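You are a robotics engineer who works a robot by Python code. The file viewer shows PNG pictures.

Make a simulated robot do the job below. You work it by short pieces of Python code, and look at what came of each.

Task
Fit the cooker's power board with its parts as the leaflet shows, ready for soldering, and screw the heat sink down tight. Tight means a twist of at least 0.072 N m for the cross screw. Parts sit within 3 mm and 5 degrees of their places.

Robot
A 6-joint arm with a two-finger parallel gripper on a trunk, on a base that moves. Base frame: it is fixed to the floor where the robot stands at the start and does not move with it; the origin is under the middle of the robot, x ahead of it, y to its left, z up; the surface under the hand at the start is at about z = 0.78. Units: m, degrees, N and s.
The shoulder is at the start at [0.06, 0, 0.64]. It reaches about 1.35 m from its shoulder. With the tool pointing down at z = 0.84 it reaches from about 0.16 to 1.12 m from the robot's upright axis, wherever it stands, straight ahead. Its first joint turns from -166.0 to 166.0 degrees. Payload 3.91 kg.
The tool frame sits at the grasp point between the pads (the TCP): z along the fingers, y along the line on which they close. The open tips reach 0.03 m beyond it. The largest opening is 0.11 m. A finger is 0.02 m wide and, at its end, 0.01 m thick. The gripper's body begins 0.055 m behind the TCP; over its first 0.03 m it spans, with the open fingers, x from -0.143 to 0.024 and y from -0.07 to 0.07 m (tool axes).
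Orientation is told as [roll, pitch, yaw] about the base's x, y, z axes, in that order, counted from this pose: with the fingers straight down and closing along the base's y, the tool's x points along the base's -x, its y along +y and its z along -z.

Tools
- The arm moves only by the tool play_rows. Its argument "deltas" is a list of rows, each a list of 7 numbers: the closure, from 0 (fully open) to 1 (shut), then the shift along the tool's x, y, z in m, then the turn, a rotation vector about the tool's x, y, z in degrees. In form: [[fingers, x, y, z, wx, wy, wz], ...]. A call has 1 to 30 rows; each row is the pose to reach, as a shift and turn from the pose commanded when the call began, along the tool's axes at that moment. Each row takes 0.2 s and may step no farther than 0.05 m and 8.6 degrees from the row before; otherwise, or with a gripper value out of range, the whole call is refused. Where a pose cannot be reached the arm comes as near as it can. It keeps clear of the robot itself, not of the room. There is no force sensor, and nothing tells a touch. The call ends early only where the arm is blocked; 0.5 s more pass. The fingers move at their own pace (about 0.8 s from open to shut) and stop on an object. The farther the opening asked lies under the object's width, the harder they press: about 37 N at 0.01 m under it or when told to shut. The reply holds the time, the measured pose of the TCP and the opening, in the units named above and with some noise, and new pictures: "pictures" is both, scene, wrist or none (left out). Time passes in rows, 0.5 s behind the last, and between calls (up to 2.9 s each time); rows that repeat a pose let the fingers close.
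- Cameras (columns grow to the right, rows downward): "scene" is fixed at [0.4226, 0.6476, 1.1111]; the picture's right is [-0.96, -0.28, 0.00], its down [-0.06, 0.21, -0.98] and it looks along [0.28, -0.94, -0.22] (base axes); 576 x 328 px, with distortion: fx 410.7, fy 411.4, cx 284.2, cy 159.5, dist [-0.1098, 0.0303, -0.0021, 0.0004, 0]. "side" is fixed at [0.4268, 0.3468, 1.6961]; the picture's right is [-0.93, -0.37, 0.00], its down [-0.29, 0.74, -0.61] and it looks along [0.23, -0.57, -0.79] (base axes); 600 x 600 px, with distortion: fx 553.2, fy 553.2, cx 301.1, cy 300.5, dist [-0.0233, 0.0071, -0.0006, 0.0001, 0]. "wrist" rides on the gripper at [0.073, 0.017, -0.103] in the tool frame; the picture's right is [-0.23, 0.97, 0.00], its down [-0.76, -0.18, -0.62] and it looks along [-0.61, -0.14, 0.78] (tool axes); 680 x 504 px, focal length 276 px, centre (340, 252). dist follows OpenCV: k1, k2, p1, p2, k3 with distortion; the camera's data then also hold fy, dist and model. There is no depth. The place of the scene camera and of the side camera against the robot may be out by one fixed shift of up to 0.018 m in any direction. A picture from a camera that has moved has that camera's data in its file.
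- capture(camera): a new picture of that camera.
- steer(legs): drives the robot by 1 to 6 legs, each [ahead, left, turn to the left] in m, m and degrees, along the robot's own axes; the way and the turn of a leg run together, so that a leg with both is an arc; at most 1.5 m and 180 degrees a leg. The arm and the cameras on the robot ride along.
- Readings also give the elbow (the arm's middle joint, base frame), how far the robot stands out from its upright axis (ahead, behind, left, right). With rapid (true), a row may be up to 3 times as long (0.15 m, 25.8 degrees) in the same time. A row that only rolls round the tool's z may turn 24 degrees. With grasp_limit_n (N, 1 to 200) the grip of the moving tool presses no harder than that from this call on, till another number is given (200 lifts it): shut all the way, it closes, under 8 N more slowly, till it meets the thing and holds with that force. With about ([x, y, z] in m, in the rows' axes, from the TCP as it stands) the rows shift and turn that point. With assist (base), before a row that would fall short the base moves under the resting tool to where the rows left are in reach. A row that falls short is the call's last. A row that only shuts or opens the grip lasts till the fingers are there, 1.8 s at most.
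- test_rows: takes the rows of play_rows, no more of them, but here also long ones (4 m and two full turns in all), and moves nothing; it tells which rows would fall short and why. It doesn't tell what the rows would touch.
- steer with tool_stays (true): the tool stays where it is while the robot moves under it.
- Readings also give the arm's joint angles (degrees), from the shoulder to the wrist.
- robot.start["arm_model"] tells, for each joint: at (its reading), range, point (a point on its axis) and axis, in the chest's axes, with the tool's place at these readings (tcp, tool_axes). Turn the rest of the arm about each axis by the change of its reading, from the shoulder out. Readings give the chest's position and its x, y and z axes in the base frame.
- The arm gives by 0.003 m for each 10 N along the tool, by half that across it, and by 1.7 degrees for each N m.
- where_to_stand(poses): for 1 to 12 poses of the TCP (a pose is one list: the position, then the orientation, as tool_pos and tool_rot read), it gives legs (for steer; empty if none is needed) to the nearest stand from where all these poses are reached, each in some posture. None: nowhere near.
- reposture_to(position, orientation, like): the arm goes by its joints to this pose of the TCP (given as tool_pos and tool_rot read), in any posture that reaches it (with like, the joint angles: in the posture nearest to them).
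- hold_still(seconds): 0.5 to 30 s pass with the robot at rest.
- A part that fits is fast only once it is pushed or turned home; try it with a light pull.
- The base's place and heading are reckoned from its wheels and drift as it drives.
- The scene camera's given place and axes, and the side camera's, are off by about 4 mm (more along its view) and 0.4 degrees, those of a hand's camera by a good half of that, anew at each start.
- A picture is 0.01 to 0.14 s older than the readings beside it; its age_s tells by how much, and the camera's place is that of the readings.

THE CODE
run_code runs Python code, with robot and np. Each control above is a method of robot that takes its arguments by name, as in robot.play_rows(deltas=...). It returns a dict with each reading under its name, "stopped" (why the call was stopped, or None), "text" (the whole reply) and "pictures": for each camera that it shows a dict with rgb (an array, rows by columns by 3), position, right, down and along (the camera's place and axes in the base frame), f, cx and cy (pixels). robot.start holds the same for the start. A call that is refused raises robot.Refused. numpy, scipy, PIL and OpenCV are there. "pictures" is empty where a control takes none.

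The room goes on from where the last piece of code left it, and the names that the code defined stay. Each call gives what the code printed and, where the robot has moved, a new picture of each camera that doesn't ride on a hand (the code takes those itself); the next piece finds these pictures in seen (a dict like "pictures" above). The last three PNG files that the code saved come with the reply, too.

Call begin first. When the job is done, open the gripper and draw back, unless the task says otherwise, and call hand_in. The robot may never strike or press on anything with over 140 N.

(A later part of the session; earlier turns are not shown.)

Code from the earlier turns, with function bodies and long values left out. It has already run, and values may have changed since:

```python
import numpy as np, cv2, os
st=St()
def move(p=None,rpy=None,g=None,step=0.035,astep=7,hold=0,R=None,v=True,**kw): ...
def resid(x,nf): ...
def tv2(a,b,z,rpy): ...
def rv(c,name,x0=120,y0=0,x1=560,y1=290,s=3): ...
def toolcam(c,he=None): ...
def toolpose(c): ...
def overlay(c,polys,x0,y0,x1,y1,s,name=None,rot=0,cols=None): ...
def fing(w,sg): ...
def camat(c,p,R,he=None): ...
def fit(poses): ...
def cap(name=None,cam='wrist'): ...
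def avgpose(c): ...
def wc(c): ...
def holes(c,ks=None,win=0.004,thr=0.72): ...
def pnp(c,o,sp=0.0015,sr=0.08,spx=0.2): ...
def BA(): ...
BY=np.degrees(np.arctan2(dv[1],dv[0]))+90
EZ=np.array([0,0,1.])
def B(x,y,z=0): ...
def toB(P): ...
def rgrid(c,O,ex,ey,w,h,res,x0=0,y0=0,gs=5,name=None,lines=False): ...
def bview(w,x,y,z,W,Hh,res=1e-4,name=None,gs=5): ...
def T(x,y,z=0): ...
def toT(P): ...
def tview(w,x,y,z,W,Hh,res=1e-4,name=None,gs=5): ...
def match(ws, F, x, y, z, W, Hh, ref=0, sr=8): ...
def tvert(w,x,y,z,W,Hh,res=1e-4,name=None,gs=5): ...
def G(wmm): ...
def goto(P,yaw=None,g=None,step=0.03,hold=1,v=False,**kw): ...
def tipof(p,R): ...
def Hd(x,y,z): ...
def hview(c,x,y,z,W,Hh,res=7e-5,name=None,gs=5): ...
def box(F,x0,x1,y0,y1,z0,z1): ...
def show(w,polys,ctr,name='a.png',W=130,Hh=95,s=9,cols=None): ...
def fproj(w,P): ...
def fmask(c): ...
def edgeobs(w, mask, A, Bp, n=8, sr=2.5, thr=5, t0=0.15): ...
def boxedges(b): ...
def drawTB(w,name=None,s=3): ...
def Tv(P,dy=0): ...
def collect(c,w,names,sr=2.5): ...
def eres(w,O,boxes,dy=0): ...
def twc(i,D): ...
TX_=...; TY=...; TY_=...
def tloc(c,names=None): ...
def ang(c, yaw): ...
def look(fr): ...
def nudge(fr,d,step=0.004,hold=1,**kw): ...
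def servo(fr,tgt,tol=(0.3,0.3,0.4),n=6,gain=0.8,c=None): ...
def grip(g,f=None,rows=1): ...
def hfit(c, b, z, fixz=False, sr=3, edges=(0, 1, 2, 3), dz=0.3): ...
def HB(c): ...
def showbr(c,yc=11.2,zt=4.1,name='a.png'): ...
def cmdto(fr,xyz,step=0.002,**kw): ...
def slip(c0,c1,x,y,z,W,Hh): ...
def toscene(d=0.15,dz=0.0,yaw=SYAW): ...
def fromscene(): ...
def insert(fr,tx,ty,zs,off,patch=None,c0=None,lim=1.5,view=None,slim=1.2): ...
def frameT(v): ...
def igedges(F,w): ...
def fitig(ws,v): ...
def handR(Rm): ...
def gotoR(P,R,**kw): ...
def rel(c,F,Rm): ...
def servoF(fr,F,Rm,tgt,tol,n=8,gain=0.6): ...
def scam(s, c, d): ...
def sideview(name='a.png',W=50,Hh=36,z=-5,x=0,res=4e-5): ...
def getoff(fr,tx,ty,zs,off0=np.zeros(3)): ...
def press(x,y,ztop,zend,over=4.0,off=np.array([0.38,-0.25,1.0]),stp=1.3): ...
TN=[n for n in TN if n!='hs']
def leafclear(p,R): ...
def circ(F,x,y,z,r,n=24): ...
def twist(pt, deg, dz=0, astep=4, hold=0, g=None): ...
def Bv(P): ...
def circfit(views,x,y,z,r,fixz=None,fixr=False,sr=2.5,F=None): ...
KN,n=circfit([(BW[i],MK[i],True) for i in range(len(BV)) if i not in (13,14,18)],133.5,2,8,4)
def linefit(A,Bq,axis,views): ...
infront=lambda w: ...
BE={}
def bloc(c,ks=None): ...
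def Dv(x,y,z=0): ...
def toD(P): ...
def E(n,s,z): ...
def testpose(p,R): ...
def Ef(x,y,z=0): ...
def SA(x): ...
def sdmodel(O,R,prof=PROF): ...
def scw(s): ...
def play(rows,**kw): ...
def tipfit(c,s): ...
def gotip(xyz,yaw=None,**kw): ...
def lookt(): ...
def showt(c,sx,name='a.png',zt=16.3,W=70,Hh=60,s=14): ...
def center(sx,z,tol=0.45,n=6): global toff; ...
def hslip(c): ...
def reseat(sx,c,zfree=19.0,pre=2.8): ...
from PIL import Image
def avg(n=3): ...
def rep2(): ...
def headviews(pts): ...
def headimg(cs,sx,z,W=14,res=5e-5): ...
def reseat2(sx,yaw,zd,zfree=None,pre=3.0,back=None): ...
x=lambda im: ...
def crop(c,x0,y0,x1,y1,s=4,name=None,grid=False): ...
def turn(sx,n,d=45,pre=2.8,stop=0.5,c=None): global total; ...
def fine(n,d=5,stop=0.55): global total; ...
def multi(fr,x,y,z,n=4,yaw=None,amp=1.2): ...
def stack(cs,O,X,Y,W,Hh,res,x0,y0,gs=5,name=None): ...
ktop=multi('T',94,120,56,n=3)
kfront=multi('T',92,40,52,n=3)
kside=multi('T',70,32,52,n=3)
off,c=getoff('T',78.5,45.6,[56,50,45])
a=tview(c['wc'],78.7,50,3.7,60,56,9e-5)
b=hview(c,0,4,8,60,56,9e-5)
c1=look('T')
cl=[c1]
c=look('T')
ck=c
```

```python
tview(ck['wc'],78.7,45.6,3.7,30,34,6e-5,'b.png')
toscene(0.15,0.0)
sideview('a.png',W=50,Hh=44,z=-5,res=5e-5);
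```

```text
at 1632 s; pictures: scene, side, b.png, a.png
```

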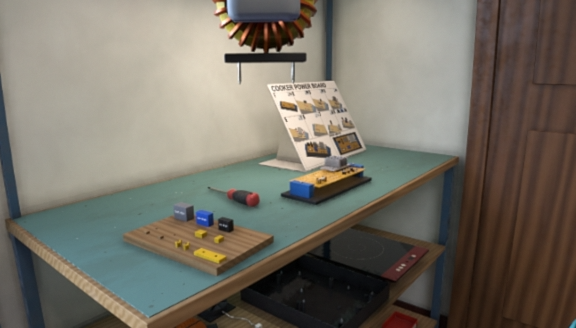

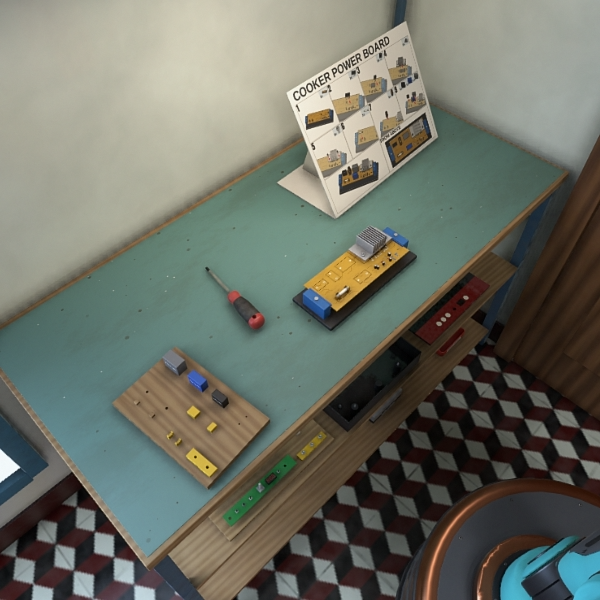

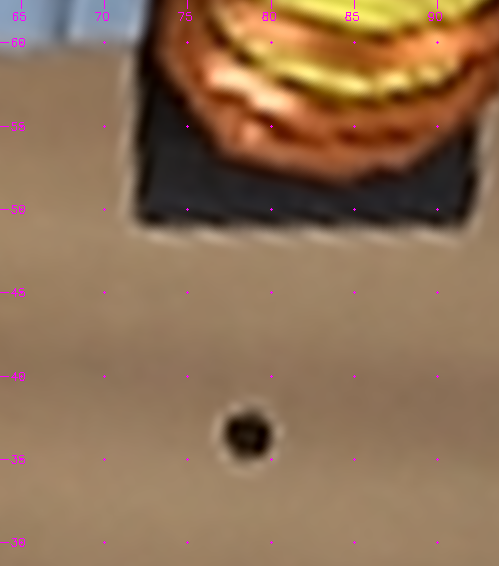

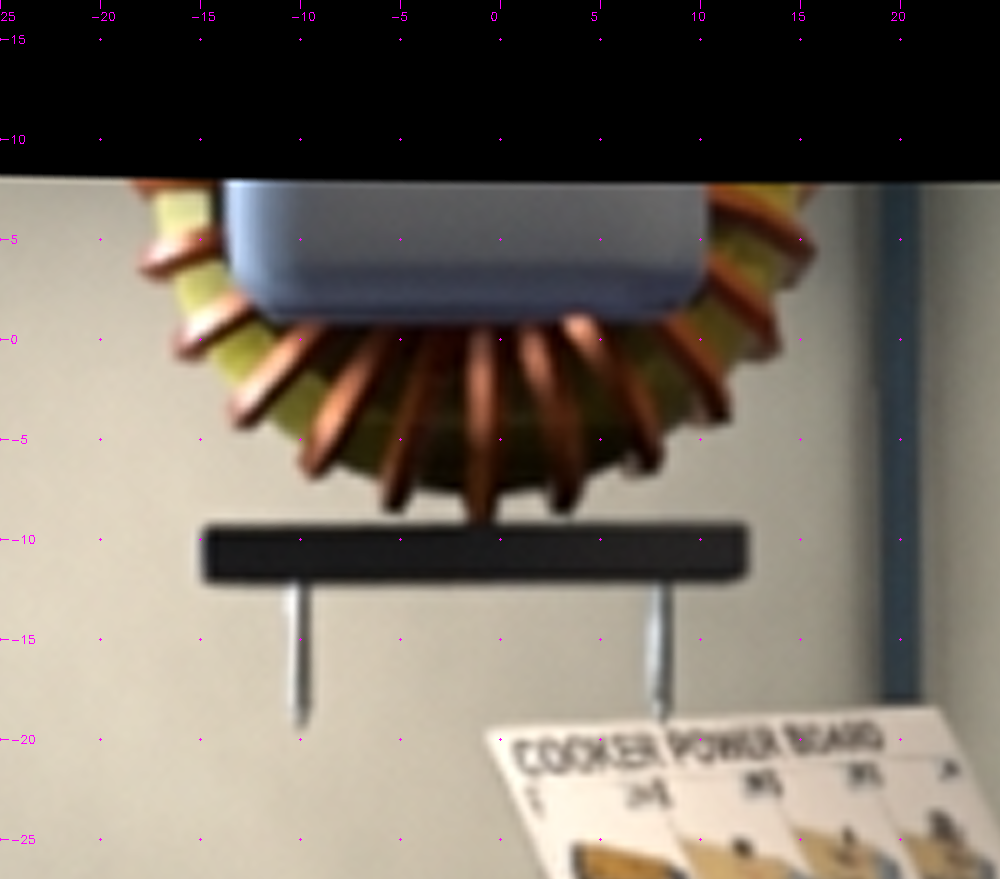

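```python
fromscene()
goto(B(-42.36,21.75,110),BY,step=0.035)
goto(B(-42.36,21.75,45),step=0.012)
BK=['k1','k2','c1','c2','g1','g2','b1','b2']
c=look('B'); 
off,c=getoff('B',-42.36,21.75,[38,33,29,25],off0=c['tip']-toB(tipof(st.p,st.R)))
print(slip(ck,c,0,-5,14,12,20)); ck=c
bview(c['wc'],-42.16,18,0,50,44,6e-5,'a.png'); Image.fromarray(c['rgb']).save('b.png')
```

```text
B tip [-44.55  20.84  46.43] cmd [-42.36  21.75  45.  ] ang [-0.05 -0.05 -0.15] w 0.0145 (7, 0, 0.23)
B tip [-41.71  22.03  36.96] cmd [-40.17  22.66  36.57] ang [-0.05 -0.09 -0.17] w 0.0145 (7, 0, 0.18)
B tip [-42.05  21.76  32.67] cmd [-40.81  22.38  32.61] ang [-0.06 -0.06 -0.18] w 0.0145 (7, 0, 0.16)
B tip [-41.93  21.79  28.22] cmd [-40.97  22.37  28.77] ang [-0.07 -0.07 -0.14] w 0.0145 (7, 0, 0.22)
B tip [-42.82  21.47  24.93] cmd [-41.11  22.36  25.03] ang [-0.09 -0.09 -0.17] w 0.0145 (7, 0, 0.23)
off [-1.3606 -0.6765 -0.0486]
[ 0.15 -0.    0.82]
at 1650 s; pictures: scene, side, a.png, b.png
```

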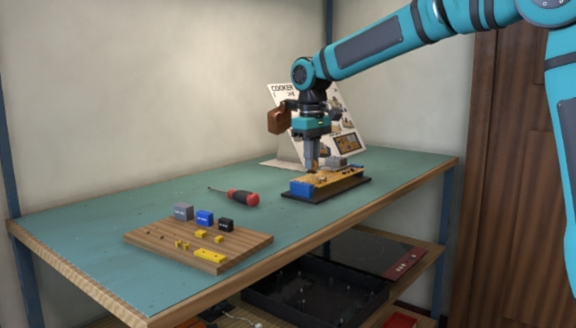

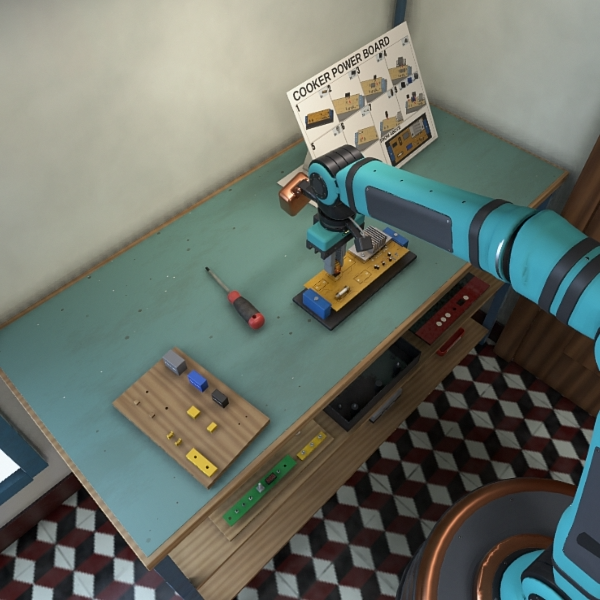

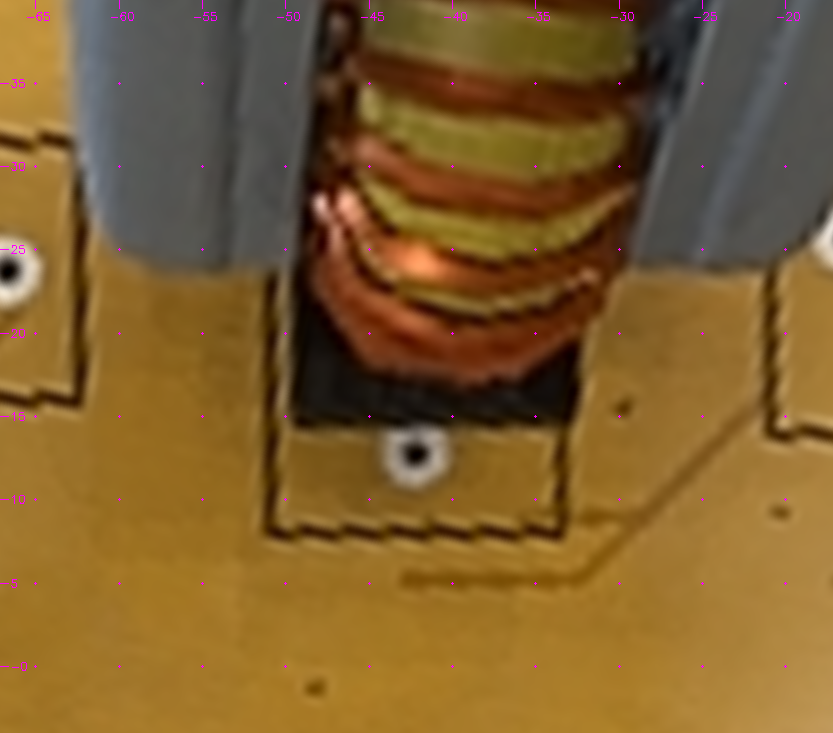

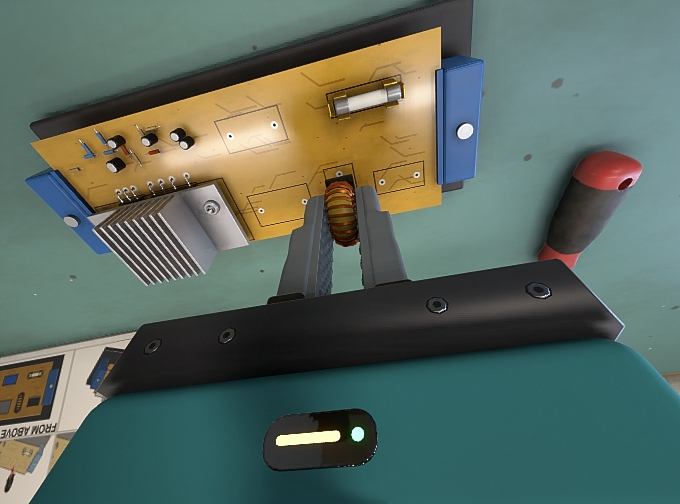

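```python
BK=['k1','k2','g1','g2','b1','b2']
c=servo('B',[-42.36,21.75,20.3],tol=(0.3,0.3,0.7),n=6); off=0.5*off+0.5*(c['tip']-toB(tipof(st.p,st.R))); print(off)
c=insert('B',-42.36,21.75,[18.3,16.8,15.3],off,patch=(0,-5,14,12,20),c0=ck,lim=2.2,slim=0.8,view=(-42.16,15,0,44,20,6e-5))
```

```text
B tip [-42.78  21.52  24.84] cmd [-41.11  22.36  25.03] ang [-0.1  -0.09 -0.16] w 0.0145 (6, 0, 0.16)
B tip [-42.67  21.61  20.83] cmd [-40.78  22.54  20.49] ang [-0.06 -0.08 -0.14] w 0.0145 (6, 0, 0.25)
B tip [-42.11  22.45  20.56] cmd [-40.53  22.65  20.07] ang [-0.08 -0.08 -0.16] w 0.0145 (6, 0, 0.15)
B tip [-42.64  21.48  20.97] cmd [-40.73  22.1   19.86] ang [-0.12 -0.09 -0.16] w 0.0145 (6, 0, 0.24)
[-1.6358 -0.6474  0.5294]
B tip [-42.29  21.57  19.15] cmd [-40.72  22.4   17.77] ang [-0.03  0.05 -0.15] w 0.0145 (6, 0, 0.16)
   slip [ 0. -0.  1.]
B tip [-42.3   21.3   18.15] cmd [-40.72  22.4   16.27] ang [-0.06  0.01 -0.18] w 0.0145 (5, 0, 0.18)
   slip [ 0. -0.  1.]
B tip [-42.18  21.6   16.75] cmd [-40.72  22.4   14.77] ang [-0.07  0.2  -0.18] w 0.0145 (5, 0, 0.11)
   slip [ 0.   -0.    0.99]
at 1658 s; pictures: scene, side, a.png
```

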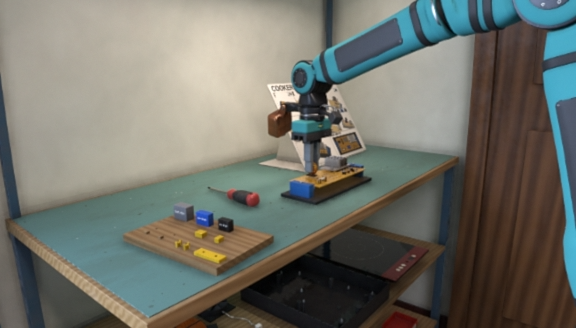

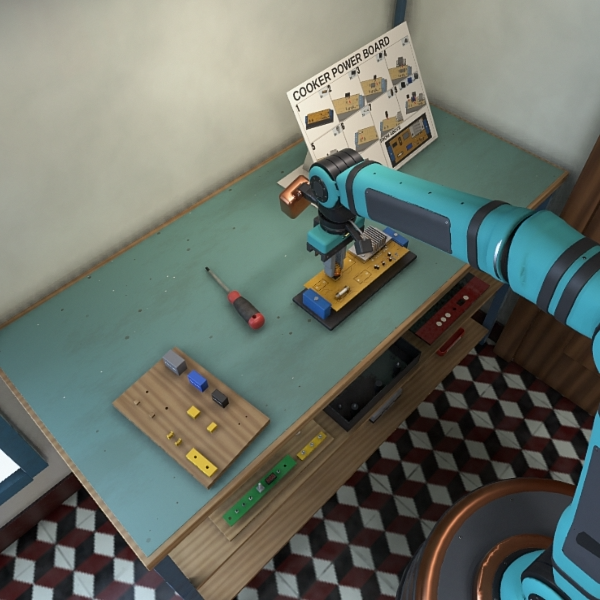

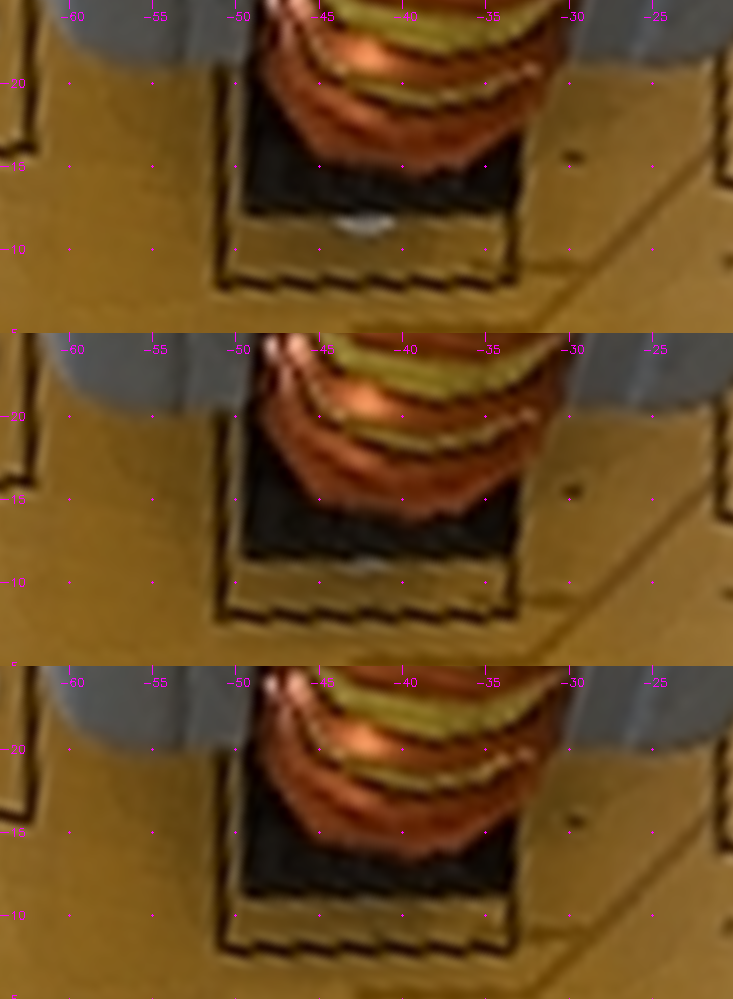

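```python
c=insert('B',-42.36,21.75,[13.8,12.3,10.8,9.5,8.2,7.0],off,patch=(0,-5,14,12,20),c0=ck,lim=5.0,slim=1.5,view=(-42.16,13,0,44,16,6e-5))
```

```text
B tip [-42.26  21.5   15.61] cmd [-40.72  22.4   13.27] ang [-0.01  0.04 -0.2 ] w 0.0145 (5, 0, 0.31)
   slip [ 0. -0.  1.]
B tip [-42.25  21.39  13.55] cmd [-40.72  22.4   11.77] ang [-0.01  0.05 -0.19] w 0.0145 (4, 0, 0.22)
   slip [ 0.   -0.    0.99]
B tip [-42.25  21.32  12.2 ] cmd [-40.72  22.4   10.27] ang [-0.05  0.08 -0.17] w 0.0145 (5, 0, 0.33)
   slip [ 0.   -0.    0.98]
B tip [-42.3   21.29  12.21] cmd [-40.72  22.4    8.97] ang [-0.08  0.03 -0.18] w 0.0145 (5, 0, 0.19)
   slip [ 0.   -0.    0.98]
B tip [-42.26  21.33  12.12] cmd [-40.72  22.4    7.67] ang [-0.09  0.08 -0.18] w 0.0145 (5, 0, 0.24)
   slip [ 0.   -0.    0.98]
B tip [-42.31  21.38  12.09] cmd [-40.72  22.4    6.47] ang [-0.03  0.   -0.15] w 0.0145 (6, 0, 0.25)
   slip [0.05 0.05 0.97]
blocked
at 1665 s; pictures: scene, side, a.png
```

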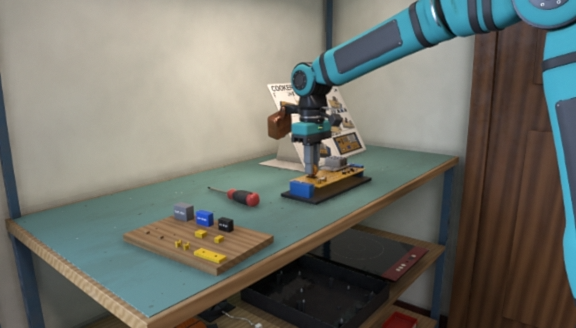

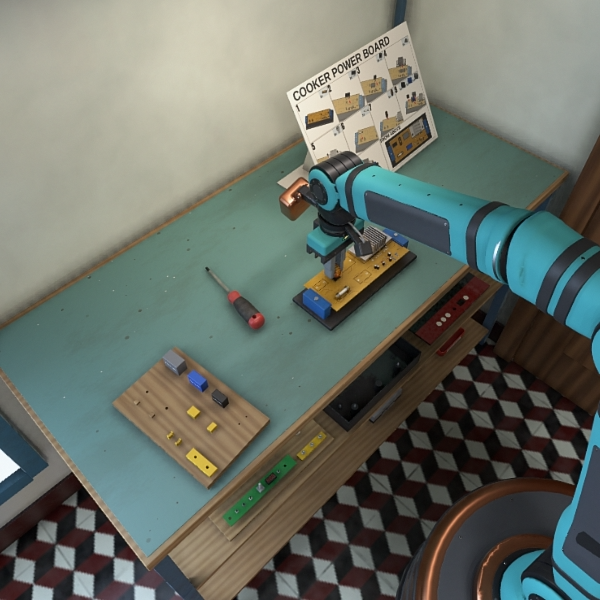

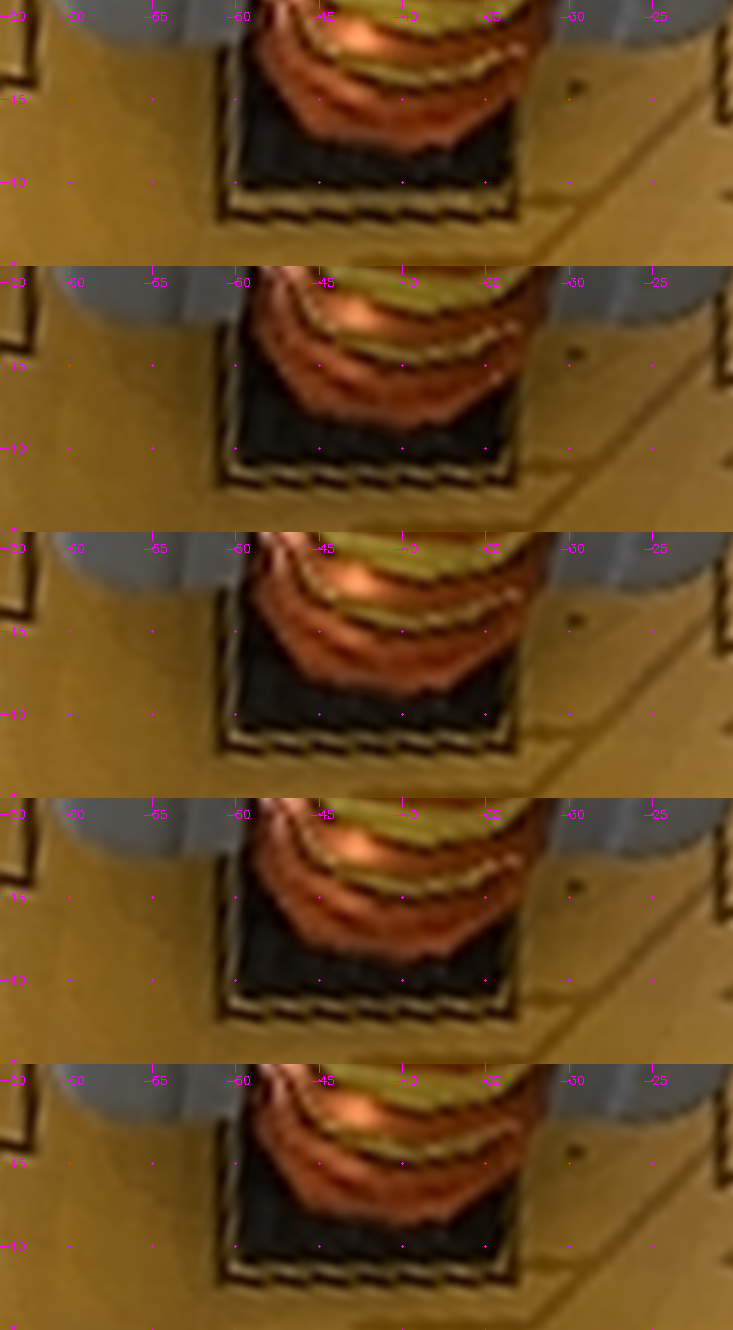

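```python
move(g=G(24),hold=3); nudge('B',[0,0,12],step=0.004); nudge('B',[0,0,30],step=0.008); c=look('B')
bview(c['wc'],-42.16,21.75,0,60,50,7e-5,'b.png')
goto(B(-42,21.75,110),step=0.03)
goto(T(23.7,47.6,110),TY+90,g=G(28),step=0.035)
goto(T(23.7,47.6,52),step=0.015); c=look('T')
off,c=getoff('T',23.7,47.6,[46,41,36],off0=c['tip']-toT(tipof(st.p,st.R)))
for z in (26,18): cmdto('T',np.array([23.7,47.6,z])-off,step=0.004); c=look('T')
c=servo('T',[23.7,47.4,13],tol=(0.4,0.4,0.7),n=5)
a=tview(c['wc'],23.7,47.6,25.9,56,50,9e-5); b=hview(c,0,0,25.9-c['tip'][2],56,50,9e-5)
Image.fromarray(np.hstack([a,b])).save('a.png'); Image.fromarray(c['rgb']).save('c.png')
```

```text
t 1666.5 pos [0.638, -0.3615, 0.8617] rot [0.0, 0.2, -23.6] w 0.0237 err mm [-0.7  2.   1. ] deg [ 0.08  0.18 -0.28] j [32.1, 10.1, 0.0, 100.1, -0.1, 69.8, -8.4]
B tip [-42.33  20.65  53.59] cmd [-40.72  22.4   53.26] ang [-0.15 -0.01 -0.15] w 0.0237 (6, 0, 0.26)
T tip [23.55 47.71 51.59] cmd [23.7 47.6 52. ] ang [-0.02 -0.13 -0.38] w 0.028 (59, 0.14)
T tip [23.51 46.47 46.26] cmd [23.85 47.49 46.41] ang [-0.03 -0.16 -0.38] w 0.028 (55, 0.11)
T tip [23.77 48.69 40.7 ] cmd [24.05 48.62 41.15] ang [-0.01 -0.15 -0.36] w 0.028 (51, 0.14)
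T tip [23.47 48.46 35.67] cmd [24.01 48.07 36.3 ] ang [-0.04 -0.14 -0.35] w 0.028 (49, 0.12)
off [-0.3886 -0.1848 -0.4123]
T tip [23.47 47.92 26.05] cmd [24.09 47.78 26.41] ang [-0.09 -0.12 -0.3 ] w 0.028 (43, 0.07)
T tip [24.   47.88 18.26] cmd [24.09 47.78 18.41] ang [-0.26 -0.13 -0.24] w 0.028 (42, 0.07)
T tip [23.99 47.86 18.3 ] cmd [24.09 47.78 18.41] ang [-0.27 -0.14 -0.24] w 0.028 (42, 0.08)
T tip [24.19 47.34 12.75] cmd [23.86 47.41 13.12] ang [-0.09 -0.16 -0.32] w 0.028 (44, 0.1)
T tip [23.48 47.3  12.59] cmd [23.46 47.46 13.32] ang [-0.05 -0.15 -0.38] w 0.028 (44, 0.16)
at 1686 s; pictures: scene, side, b.png, a.png, c.png
```

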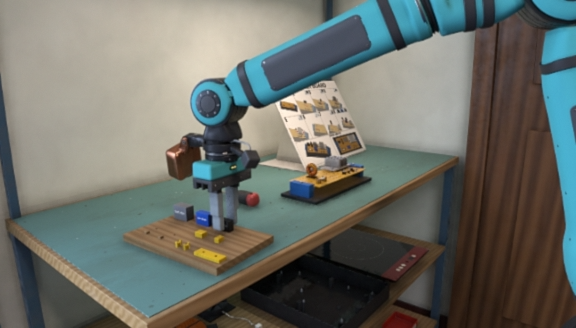

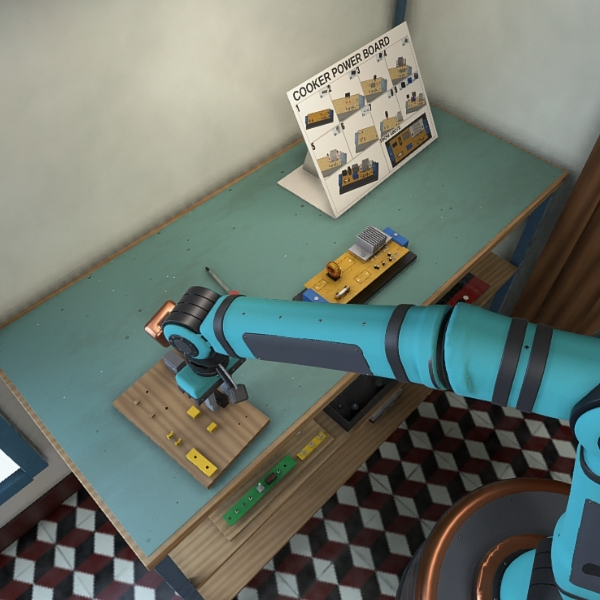

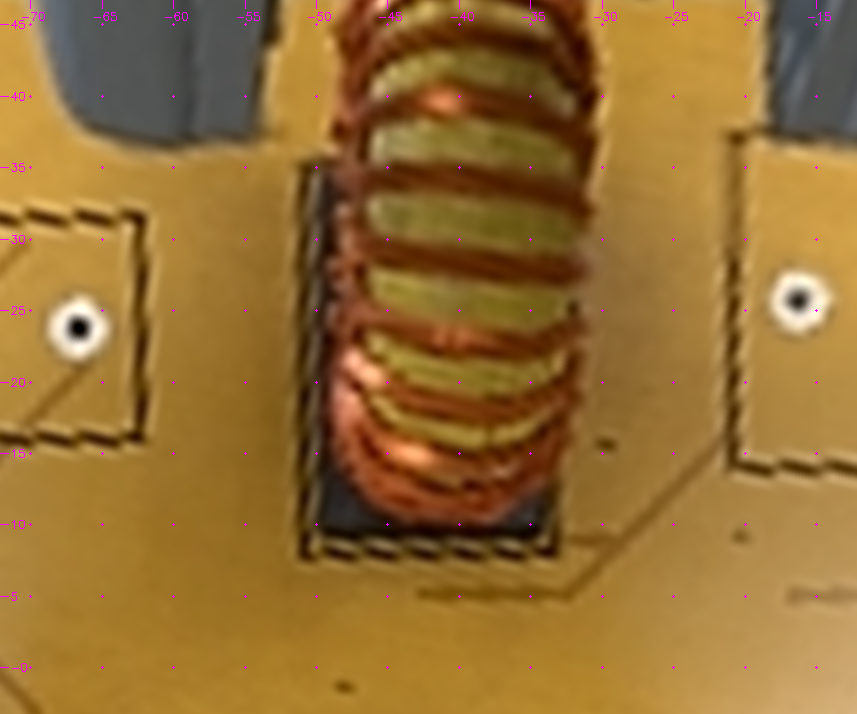

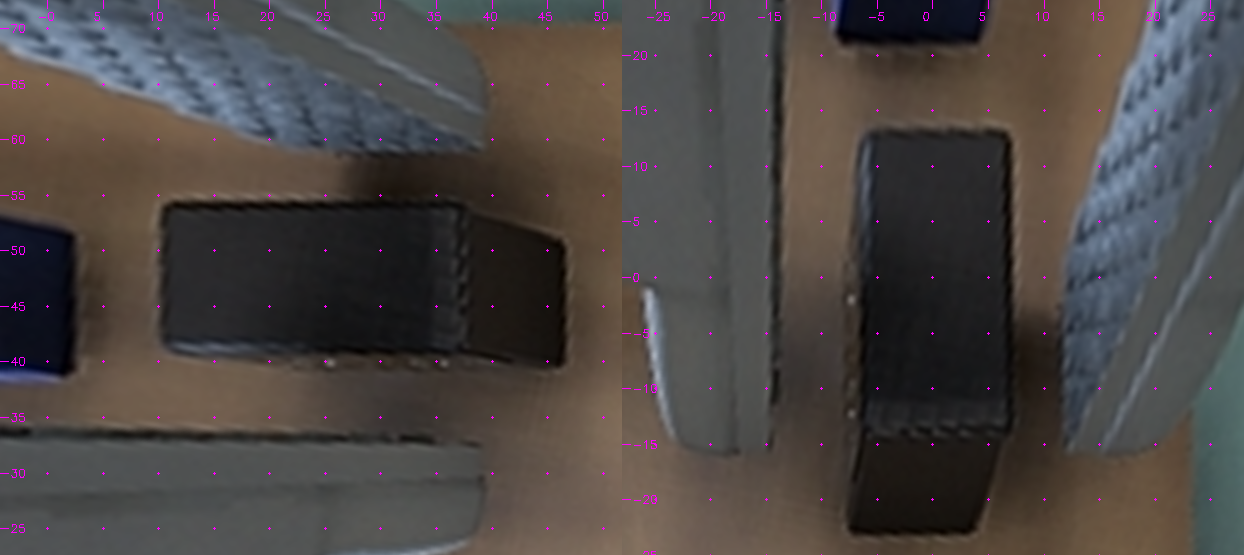

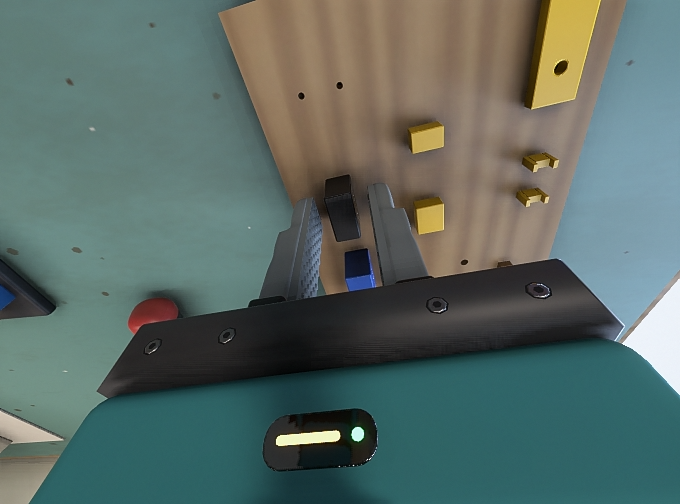

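```python
def pickup(name,ztop,patch_z=None):
    r=grip(1.0,20); r=grip(1.0,20)
    c1=look('T'); TN.remove(name); zt=ztop-c1['tip'][2]; cl=[c1]
    for dz in (2,3,4,6):
        nudge('T',[0,0,dz],step=0.001); c=look('T'); cl.append(c)
    nudge('T',[0,0,30],step=0.005); c=look('T'); cl.append(c)
    Image.fromarray(np.hstack([hview(q,0,-5,zt,34,56,8e-5) for q in (cl[0],cl[2],cl[-1])])).save('b.png')
    return c1,c,zt
cg0,cg,zt=pickup('black',25.9); print(zt)
toscene(0.15,-0.008)
sideview('a.png',W=50,Hh=44,z=-2,res=5e-5);
```

```text
width 0.013
width 0.013
T tip [22.94 46.96 11.8 ] cmd [23.46 47.46 13.32] ang [-0.26 -0.14 -0.27] w 0.013 (27, 0.14)
T tip [23.74 46.81 13.85] cmd [23.46 47.46 15.32] ang [-0.24 -0.12 -0.36] w 0.013 (22, 0.1)
T tip [23.75 47.7  17.46] cmd [23.46 47.46 18.32] ang [-0.24 -0.14 -0.34] w 0.013 (22, 0.13)
T tip [23.46 47.92 21.56] cmd [23.46 47.46 22.32] ang [-0.21 -0.15 -0.38] w 0.013 (22, 0.1)
T tip [23.6  47.52 27.62] cmd [23.46 47.46 28.32] ang [-0.24 -0.12 -0.33] w 0.013 (25, 0.13)
T tip [22.95 47.12 57.61] cmd [23.46 47.46 58.32] ang [-0.17 -0.13 -0.36] w 0.013 (29, 0.12)
14.09763910851288
at 1706 s; pictures: scene, side, b.png, a.png
```

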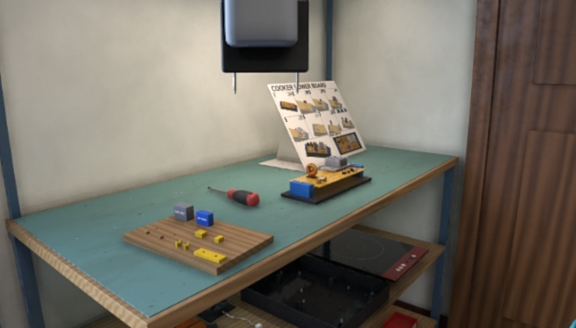

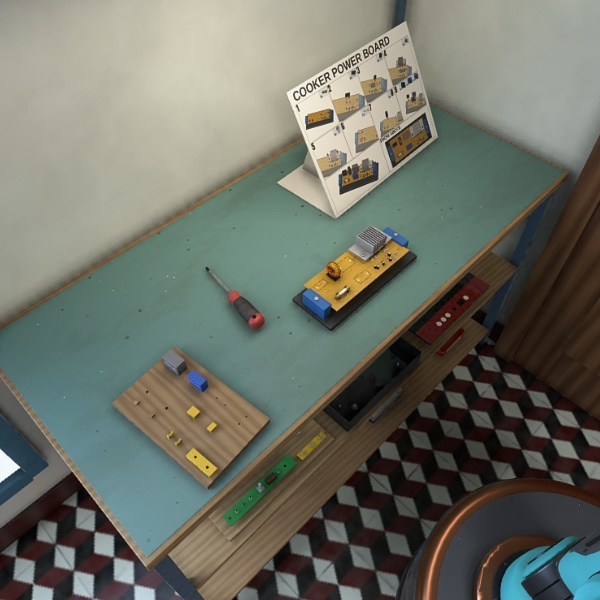

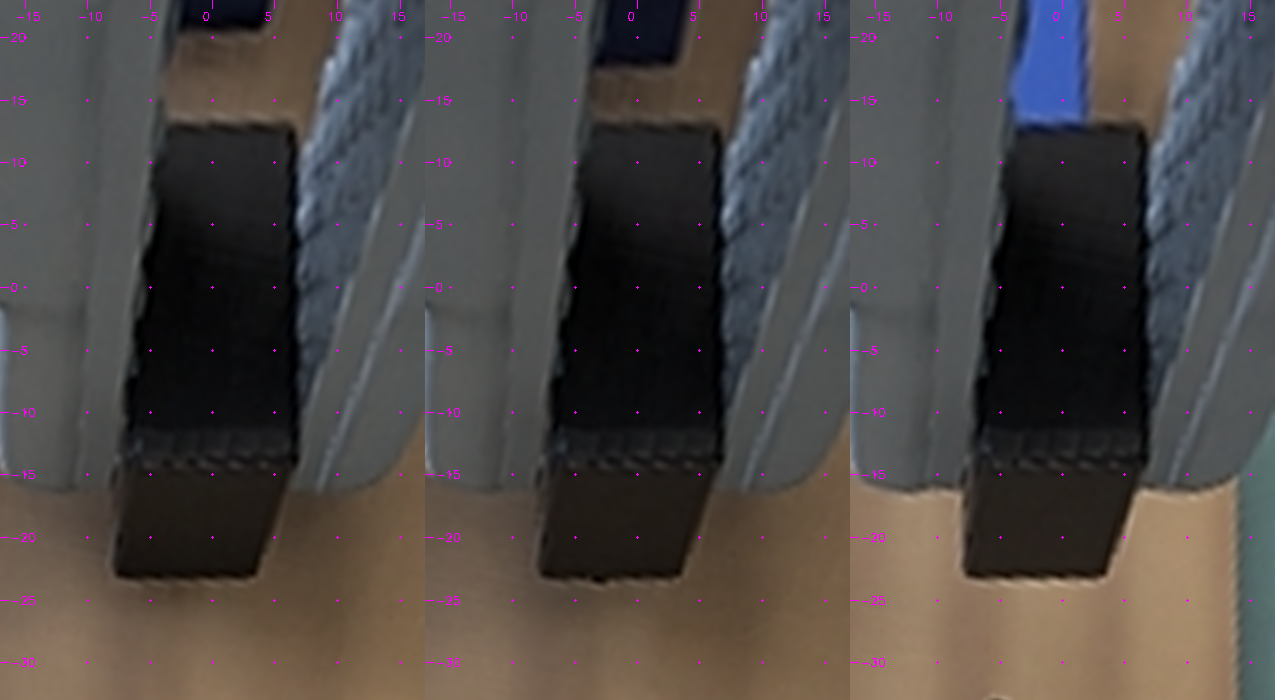

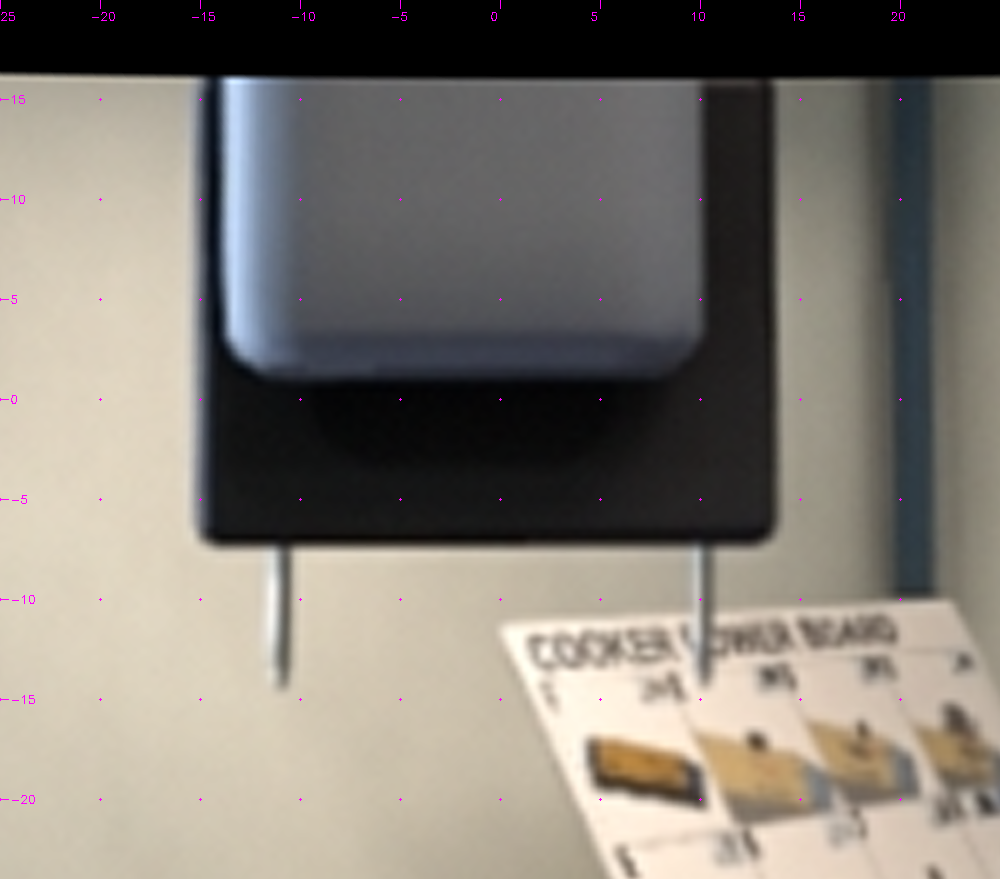

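```python
fromscene()
goto(B(-77.85,23.55,110),BY+90,step=0.035)
goto(B(-77.85,23.55,48),step=0.012)
BK=['k1','k2','g1','g2','b1','b2']; st.edges=['knob','front','rear']; print(KN,BE)
c=look('B'); 
off,c=getoff('B',-77.85,23.55,[38,32,27,22],off0=c['tip']-toB(tipof(st.p,st.R)))
bview(c['wc'],-72,23.75,0,70,44,6e-5,'a.png'); Image.fromarray(c['rgb']).resize((1360,1008),Image.LANCZOS).save('b.png'); print(holes(c,BK).keys())
```

```text
[133.3705   1.8546   7.9911   3.7317] {'front': (array([ 60.    , -44.1718,   0.    ]), array([122.    , -44.1718,   0.    ])), 'rear': (array([119.5   ,  47.8007,   0.    ]), array([123.    ,  47.8007,   0.    ])), 'rightF': (array([123.5036, -43.    ,   0.    ]), array([123.5036, -31.    ,   0.    ])), 'rightR': (array([123.5036,  34.    ,   0.    ]), array([123.5036,  46.    ,   0.    ]))}
B tip [-79.94  23.05  48.15] cmd [-77.85  23.55  48.  ] ang [-0.24  0.03 -0.28] w 0.013 (3, 0, 0.2)
B tip [-76.77  23.14  37.91] cmd [-75.76  24.05  37.85] ang [-0.2   0.03 -0.28] w 0.013 (3, 0, 0.08)
B tip [-77.08  23.91  32.1 ] cmd [-76.83  24.46  31.95] ang [-0.23  0.02 -0.27] w 0.013 (3, 0, 0.19)
B tip [-78.62  23.18  26.69] cmd [-77.22  24.28  26.9 ] ang [-0.16  0.02 -0.3 ] w 0.013 (3, 0, 0.33)
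B tip [-77.83  23.86  21.58] cmd [-76.96  24.4   22.  ] ang [-0.21 -0.01 -0.27] w 0.013 (3, 0, 0.22)
off [-0.8814 -0.775  -0.1085]
dict_keys(['k2', 'g1', 'b1'])
at 1725 s; pictures: scene, side, a.png, b.png
```

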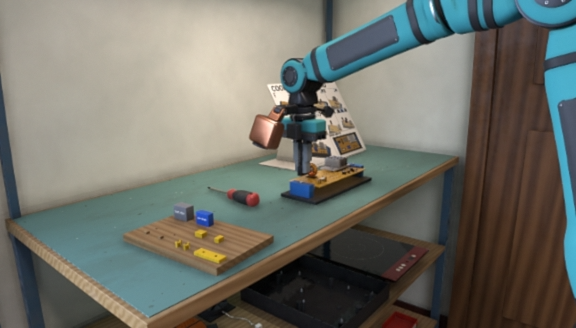

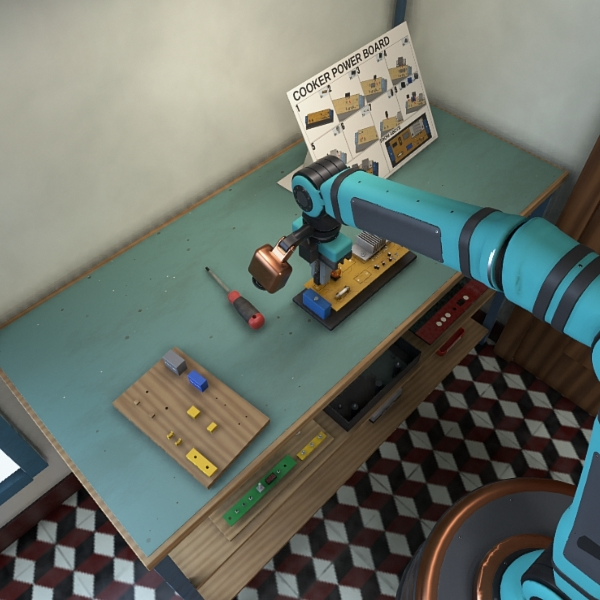

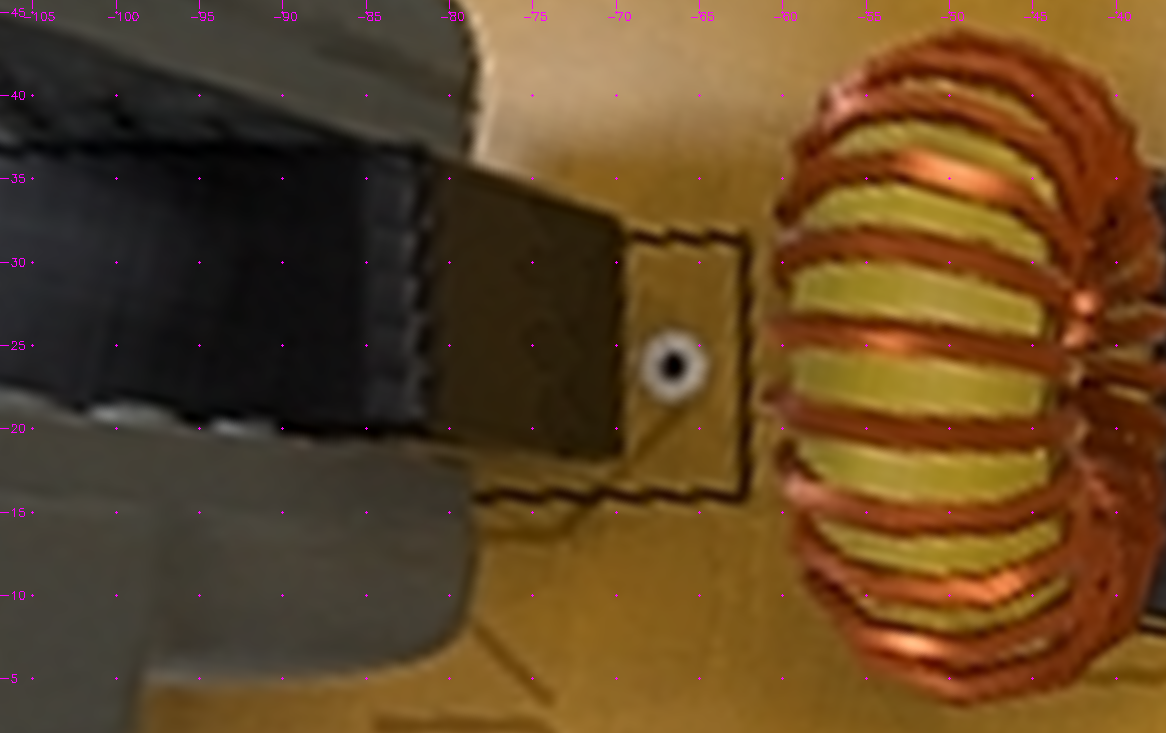

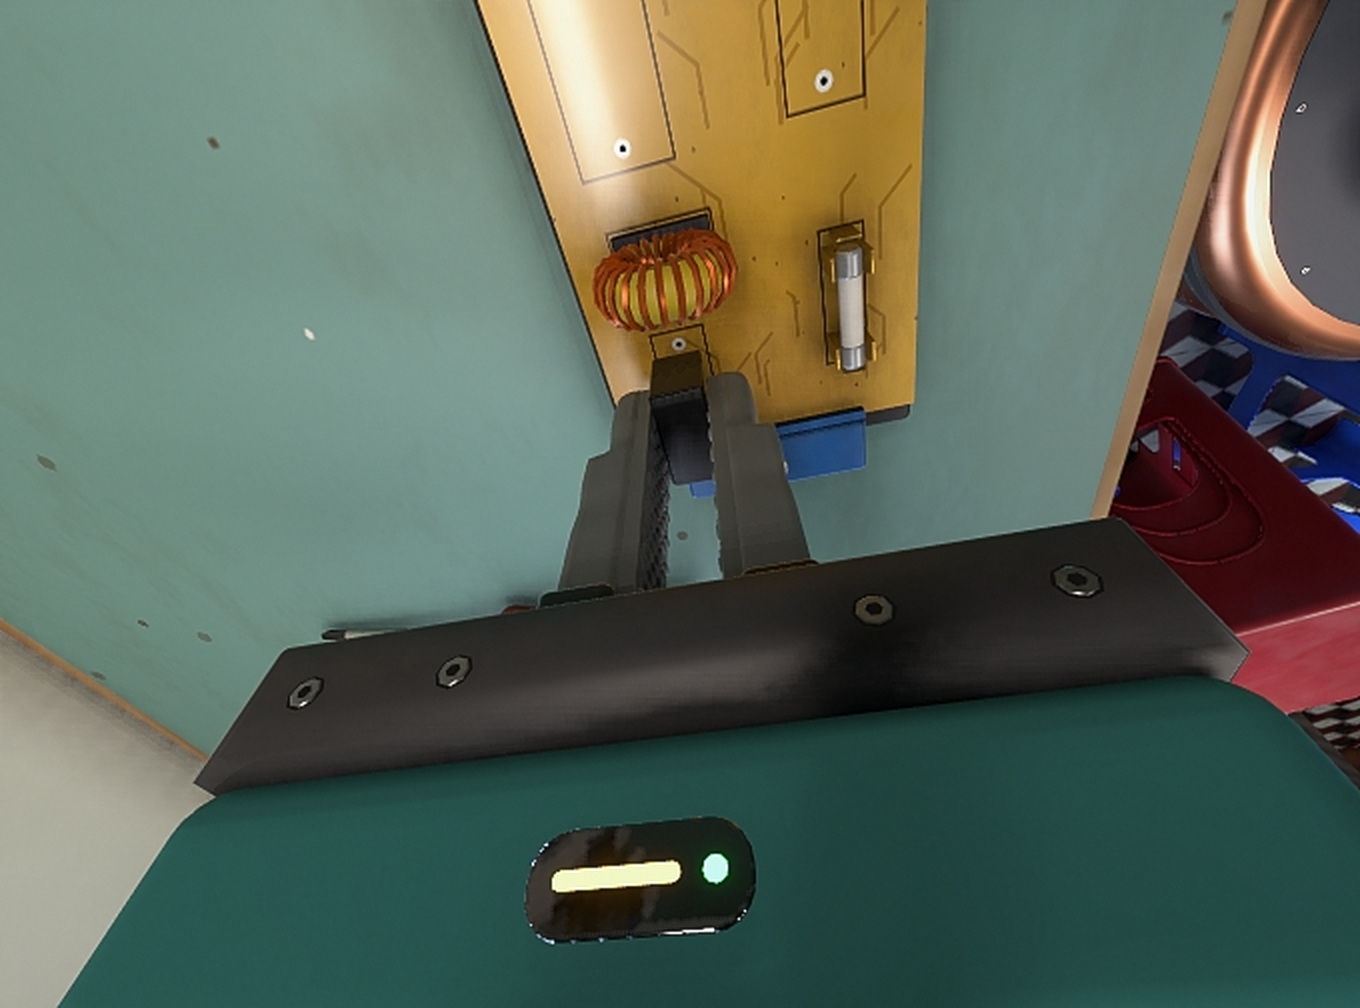

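```python
st.edges=[]; ck=c
c=servo('B',[-77.85,23.55,17.5],tol=(0.3,0.3,0.7),n=6); off=0.5*off+0.5*(c['tip']-toB(tipof(st.p,st.R))); print(off)
BK=['g1','g2','b1','b2']
c=insert('B',-77.85,23.55,[15.0,13.5,12.0],off,patch=(0,-16,14,12,14),c0=ck,lim=2.2,slim=0.8,view=(-68,23.75,0,30,22,7e-5))
```

```text
B tip [-77.81  23.85  21.87] cmd [-76.96  24.4   22.  ] ang [-0.21 -0.01 -0.27] w 0.013 (3, 0, 0.23)
B tip [-77.98  24.13  17.66] cmd [-76.99  24.16  17.63] ang [-0.21  0.05 -0.25] w 0.013 (3, 0, 0.41)
B tip [-77.94  23.18  17.85] cmd [-76.89  23.69  17.5 ] ang [-0.23 -0.01 -0.25] w 0.013 (2, 0, 0.32)
B tip [-77.94  23.17  17.66] cmd [-76.82  23.99  17.22] ang [-0.23 -0.01 -0.27] w 0.013 (3, 0, 0.42)
B tip [-77.94  23.21  17.62] cmd [-76.75  24.29  17.09] ang [-0.23 -0.01 -0.27] w 0.013 (3, 0, 0.42)
B tip [-78.    23.21  17.65] cmd [-76.68  24.57  17.  ] ang [-0.23 -0.01 -0.25] w 0.013 (2, 0, 0.31)
B tip [-78.28  23.63  17.09] cmd [-76.56  24.83  16.88] ang [-0.23 -0.01 -0.26] w 0.013 (3, 0, 0.83)
[-1.3001 -0.9881  0.0524]
B tip [-78.    23.63  15.4 ] cmd [-76.55  24.54  14.95] ang [-0.25 -0.09 -0.28] w 0.013 (1, 0, 0.04)
   slip [0.   0.02 0.96]
B tip [-77.59  23.66  13.97] cmd [-76.55  24.54  13.45] ang [-0.21 -0.05 -0.22] w 0.013 (2, 0, 0.26)
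   slip [0.   0.02 0.95]
B tip [-77.73  23.74  13.28] cmd [-76.55  24.54  11.95] ang [-0.29  0.09 -0.24] w 0.013 (2, 0, 0.08)
   slip [0.   0.02 0.95]
at 1735 s; pictures: scene, side, a.png
```

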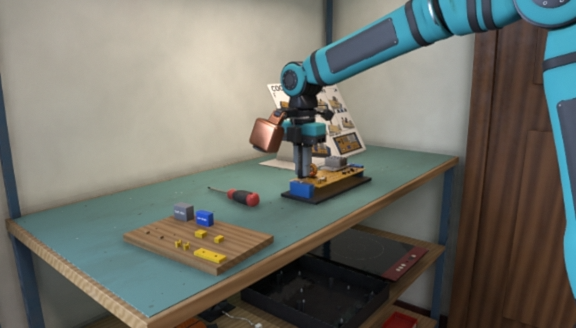

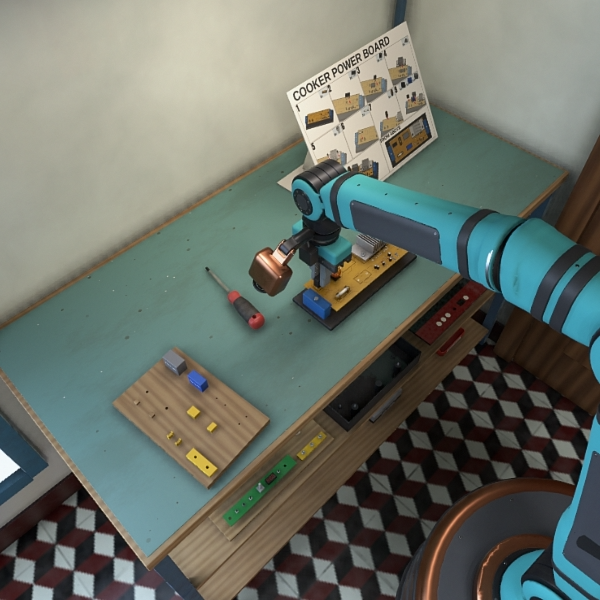

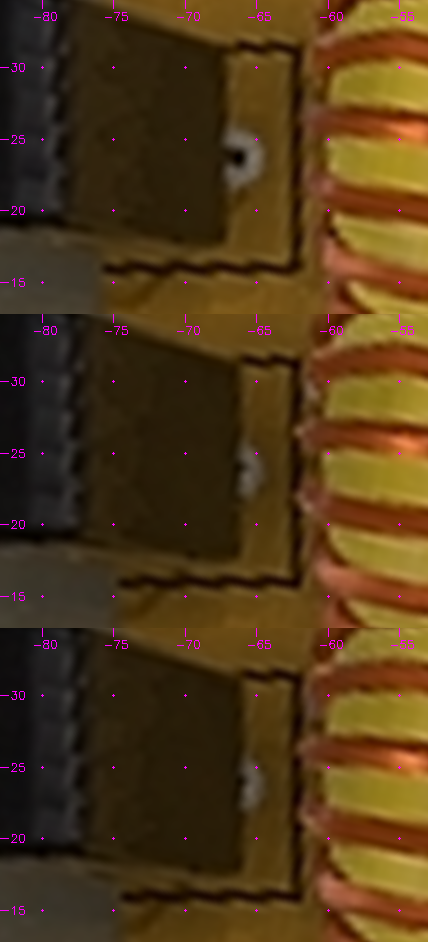

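```python
c=insert('B',-77.85,23.55,[10.5,9.0,7.6,6.3,5.0,3.8],off,patch=(0,-16,14,12,14),c0=ck,lim=4.4,slim=1.5,view=(-68,23.75,0,30,22,1e-4))
```

```text
B tip [-78.05  23.75  12.09] cmd [-76.55  24.54  10.45] ang [-0.35  0.09 -0.22] w 0.013 (2, 0, 0.26)
   slip [0.   0.02 0.94]
B tip [-78.01  23.7   11.31] cmd [-76.55  24.54   8.95] ang [-0.34  0.1  -0.26] w 0.013 (1, 0, 0.08)
   slip [0.   0.02 0.93]
B tip [-77.88  23.66   9.05] cmd [-76.55  24.54   7.55] ang [-0.18 -0.04 -0.2 ] w 0.013 (2, 0, 0.26)
   slip [0.   0.02 0.88]
B tip [-77.9   23.78   8.15] cmd [-76.55  24.54   6.25] ang [-0.29  0.09 -0.29] w 0.013 (2, 0, 0.04)
   slip [0.   0.02 0.87]
B tip [-77.95  23.71   7.78] cmd [-76.55  24.54   4.95] ang [-0.25  0.12 -0.23] w 0.013 (2, 0, 0.28)
   slip [0.   0.02 0.87]
B tip [-77.97  23.76   7.56] cmd [-76.55  24.54   3.75] ang [-0.25  0.12 -0.26] w 0.013 (2, 0, 0.14)
   slip [0.   0.02 0.87]
at 1741 s; pictures: scene, side, a.png
```

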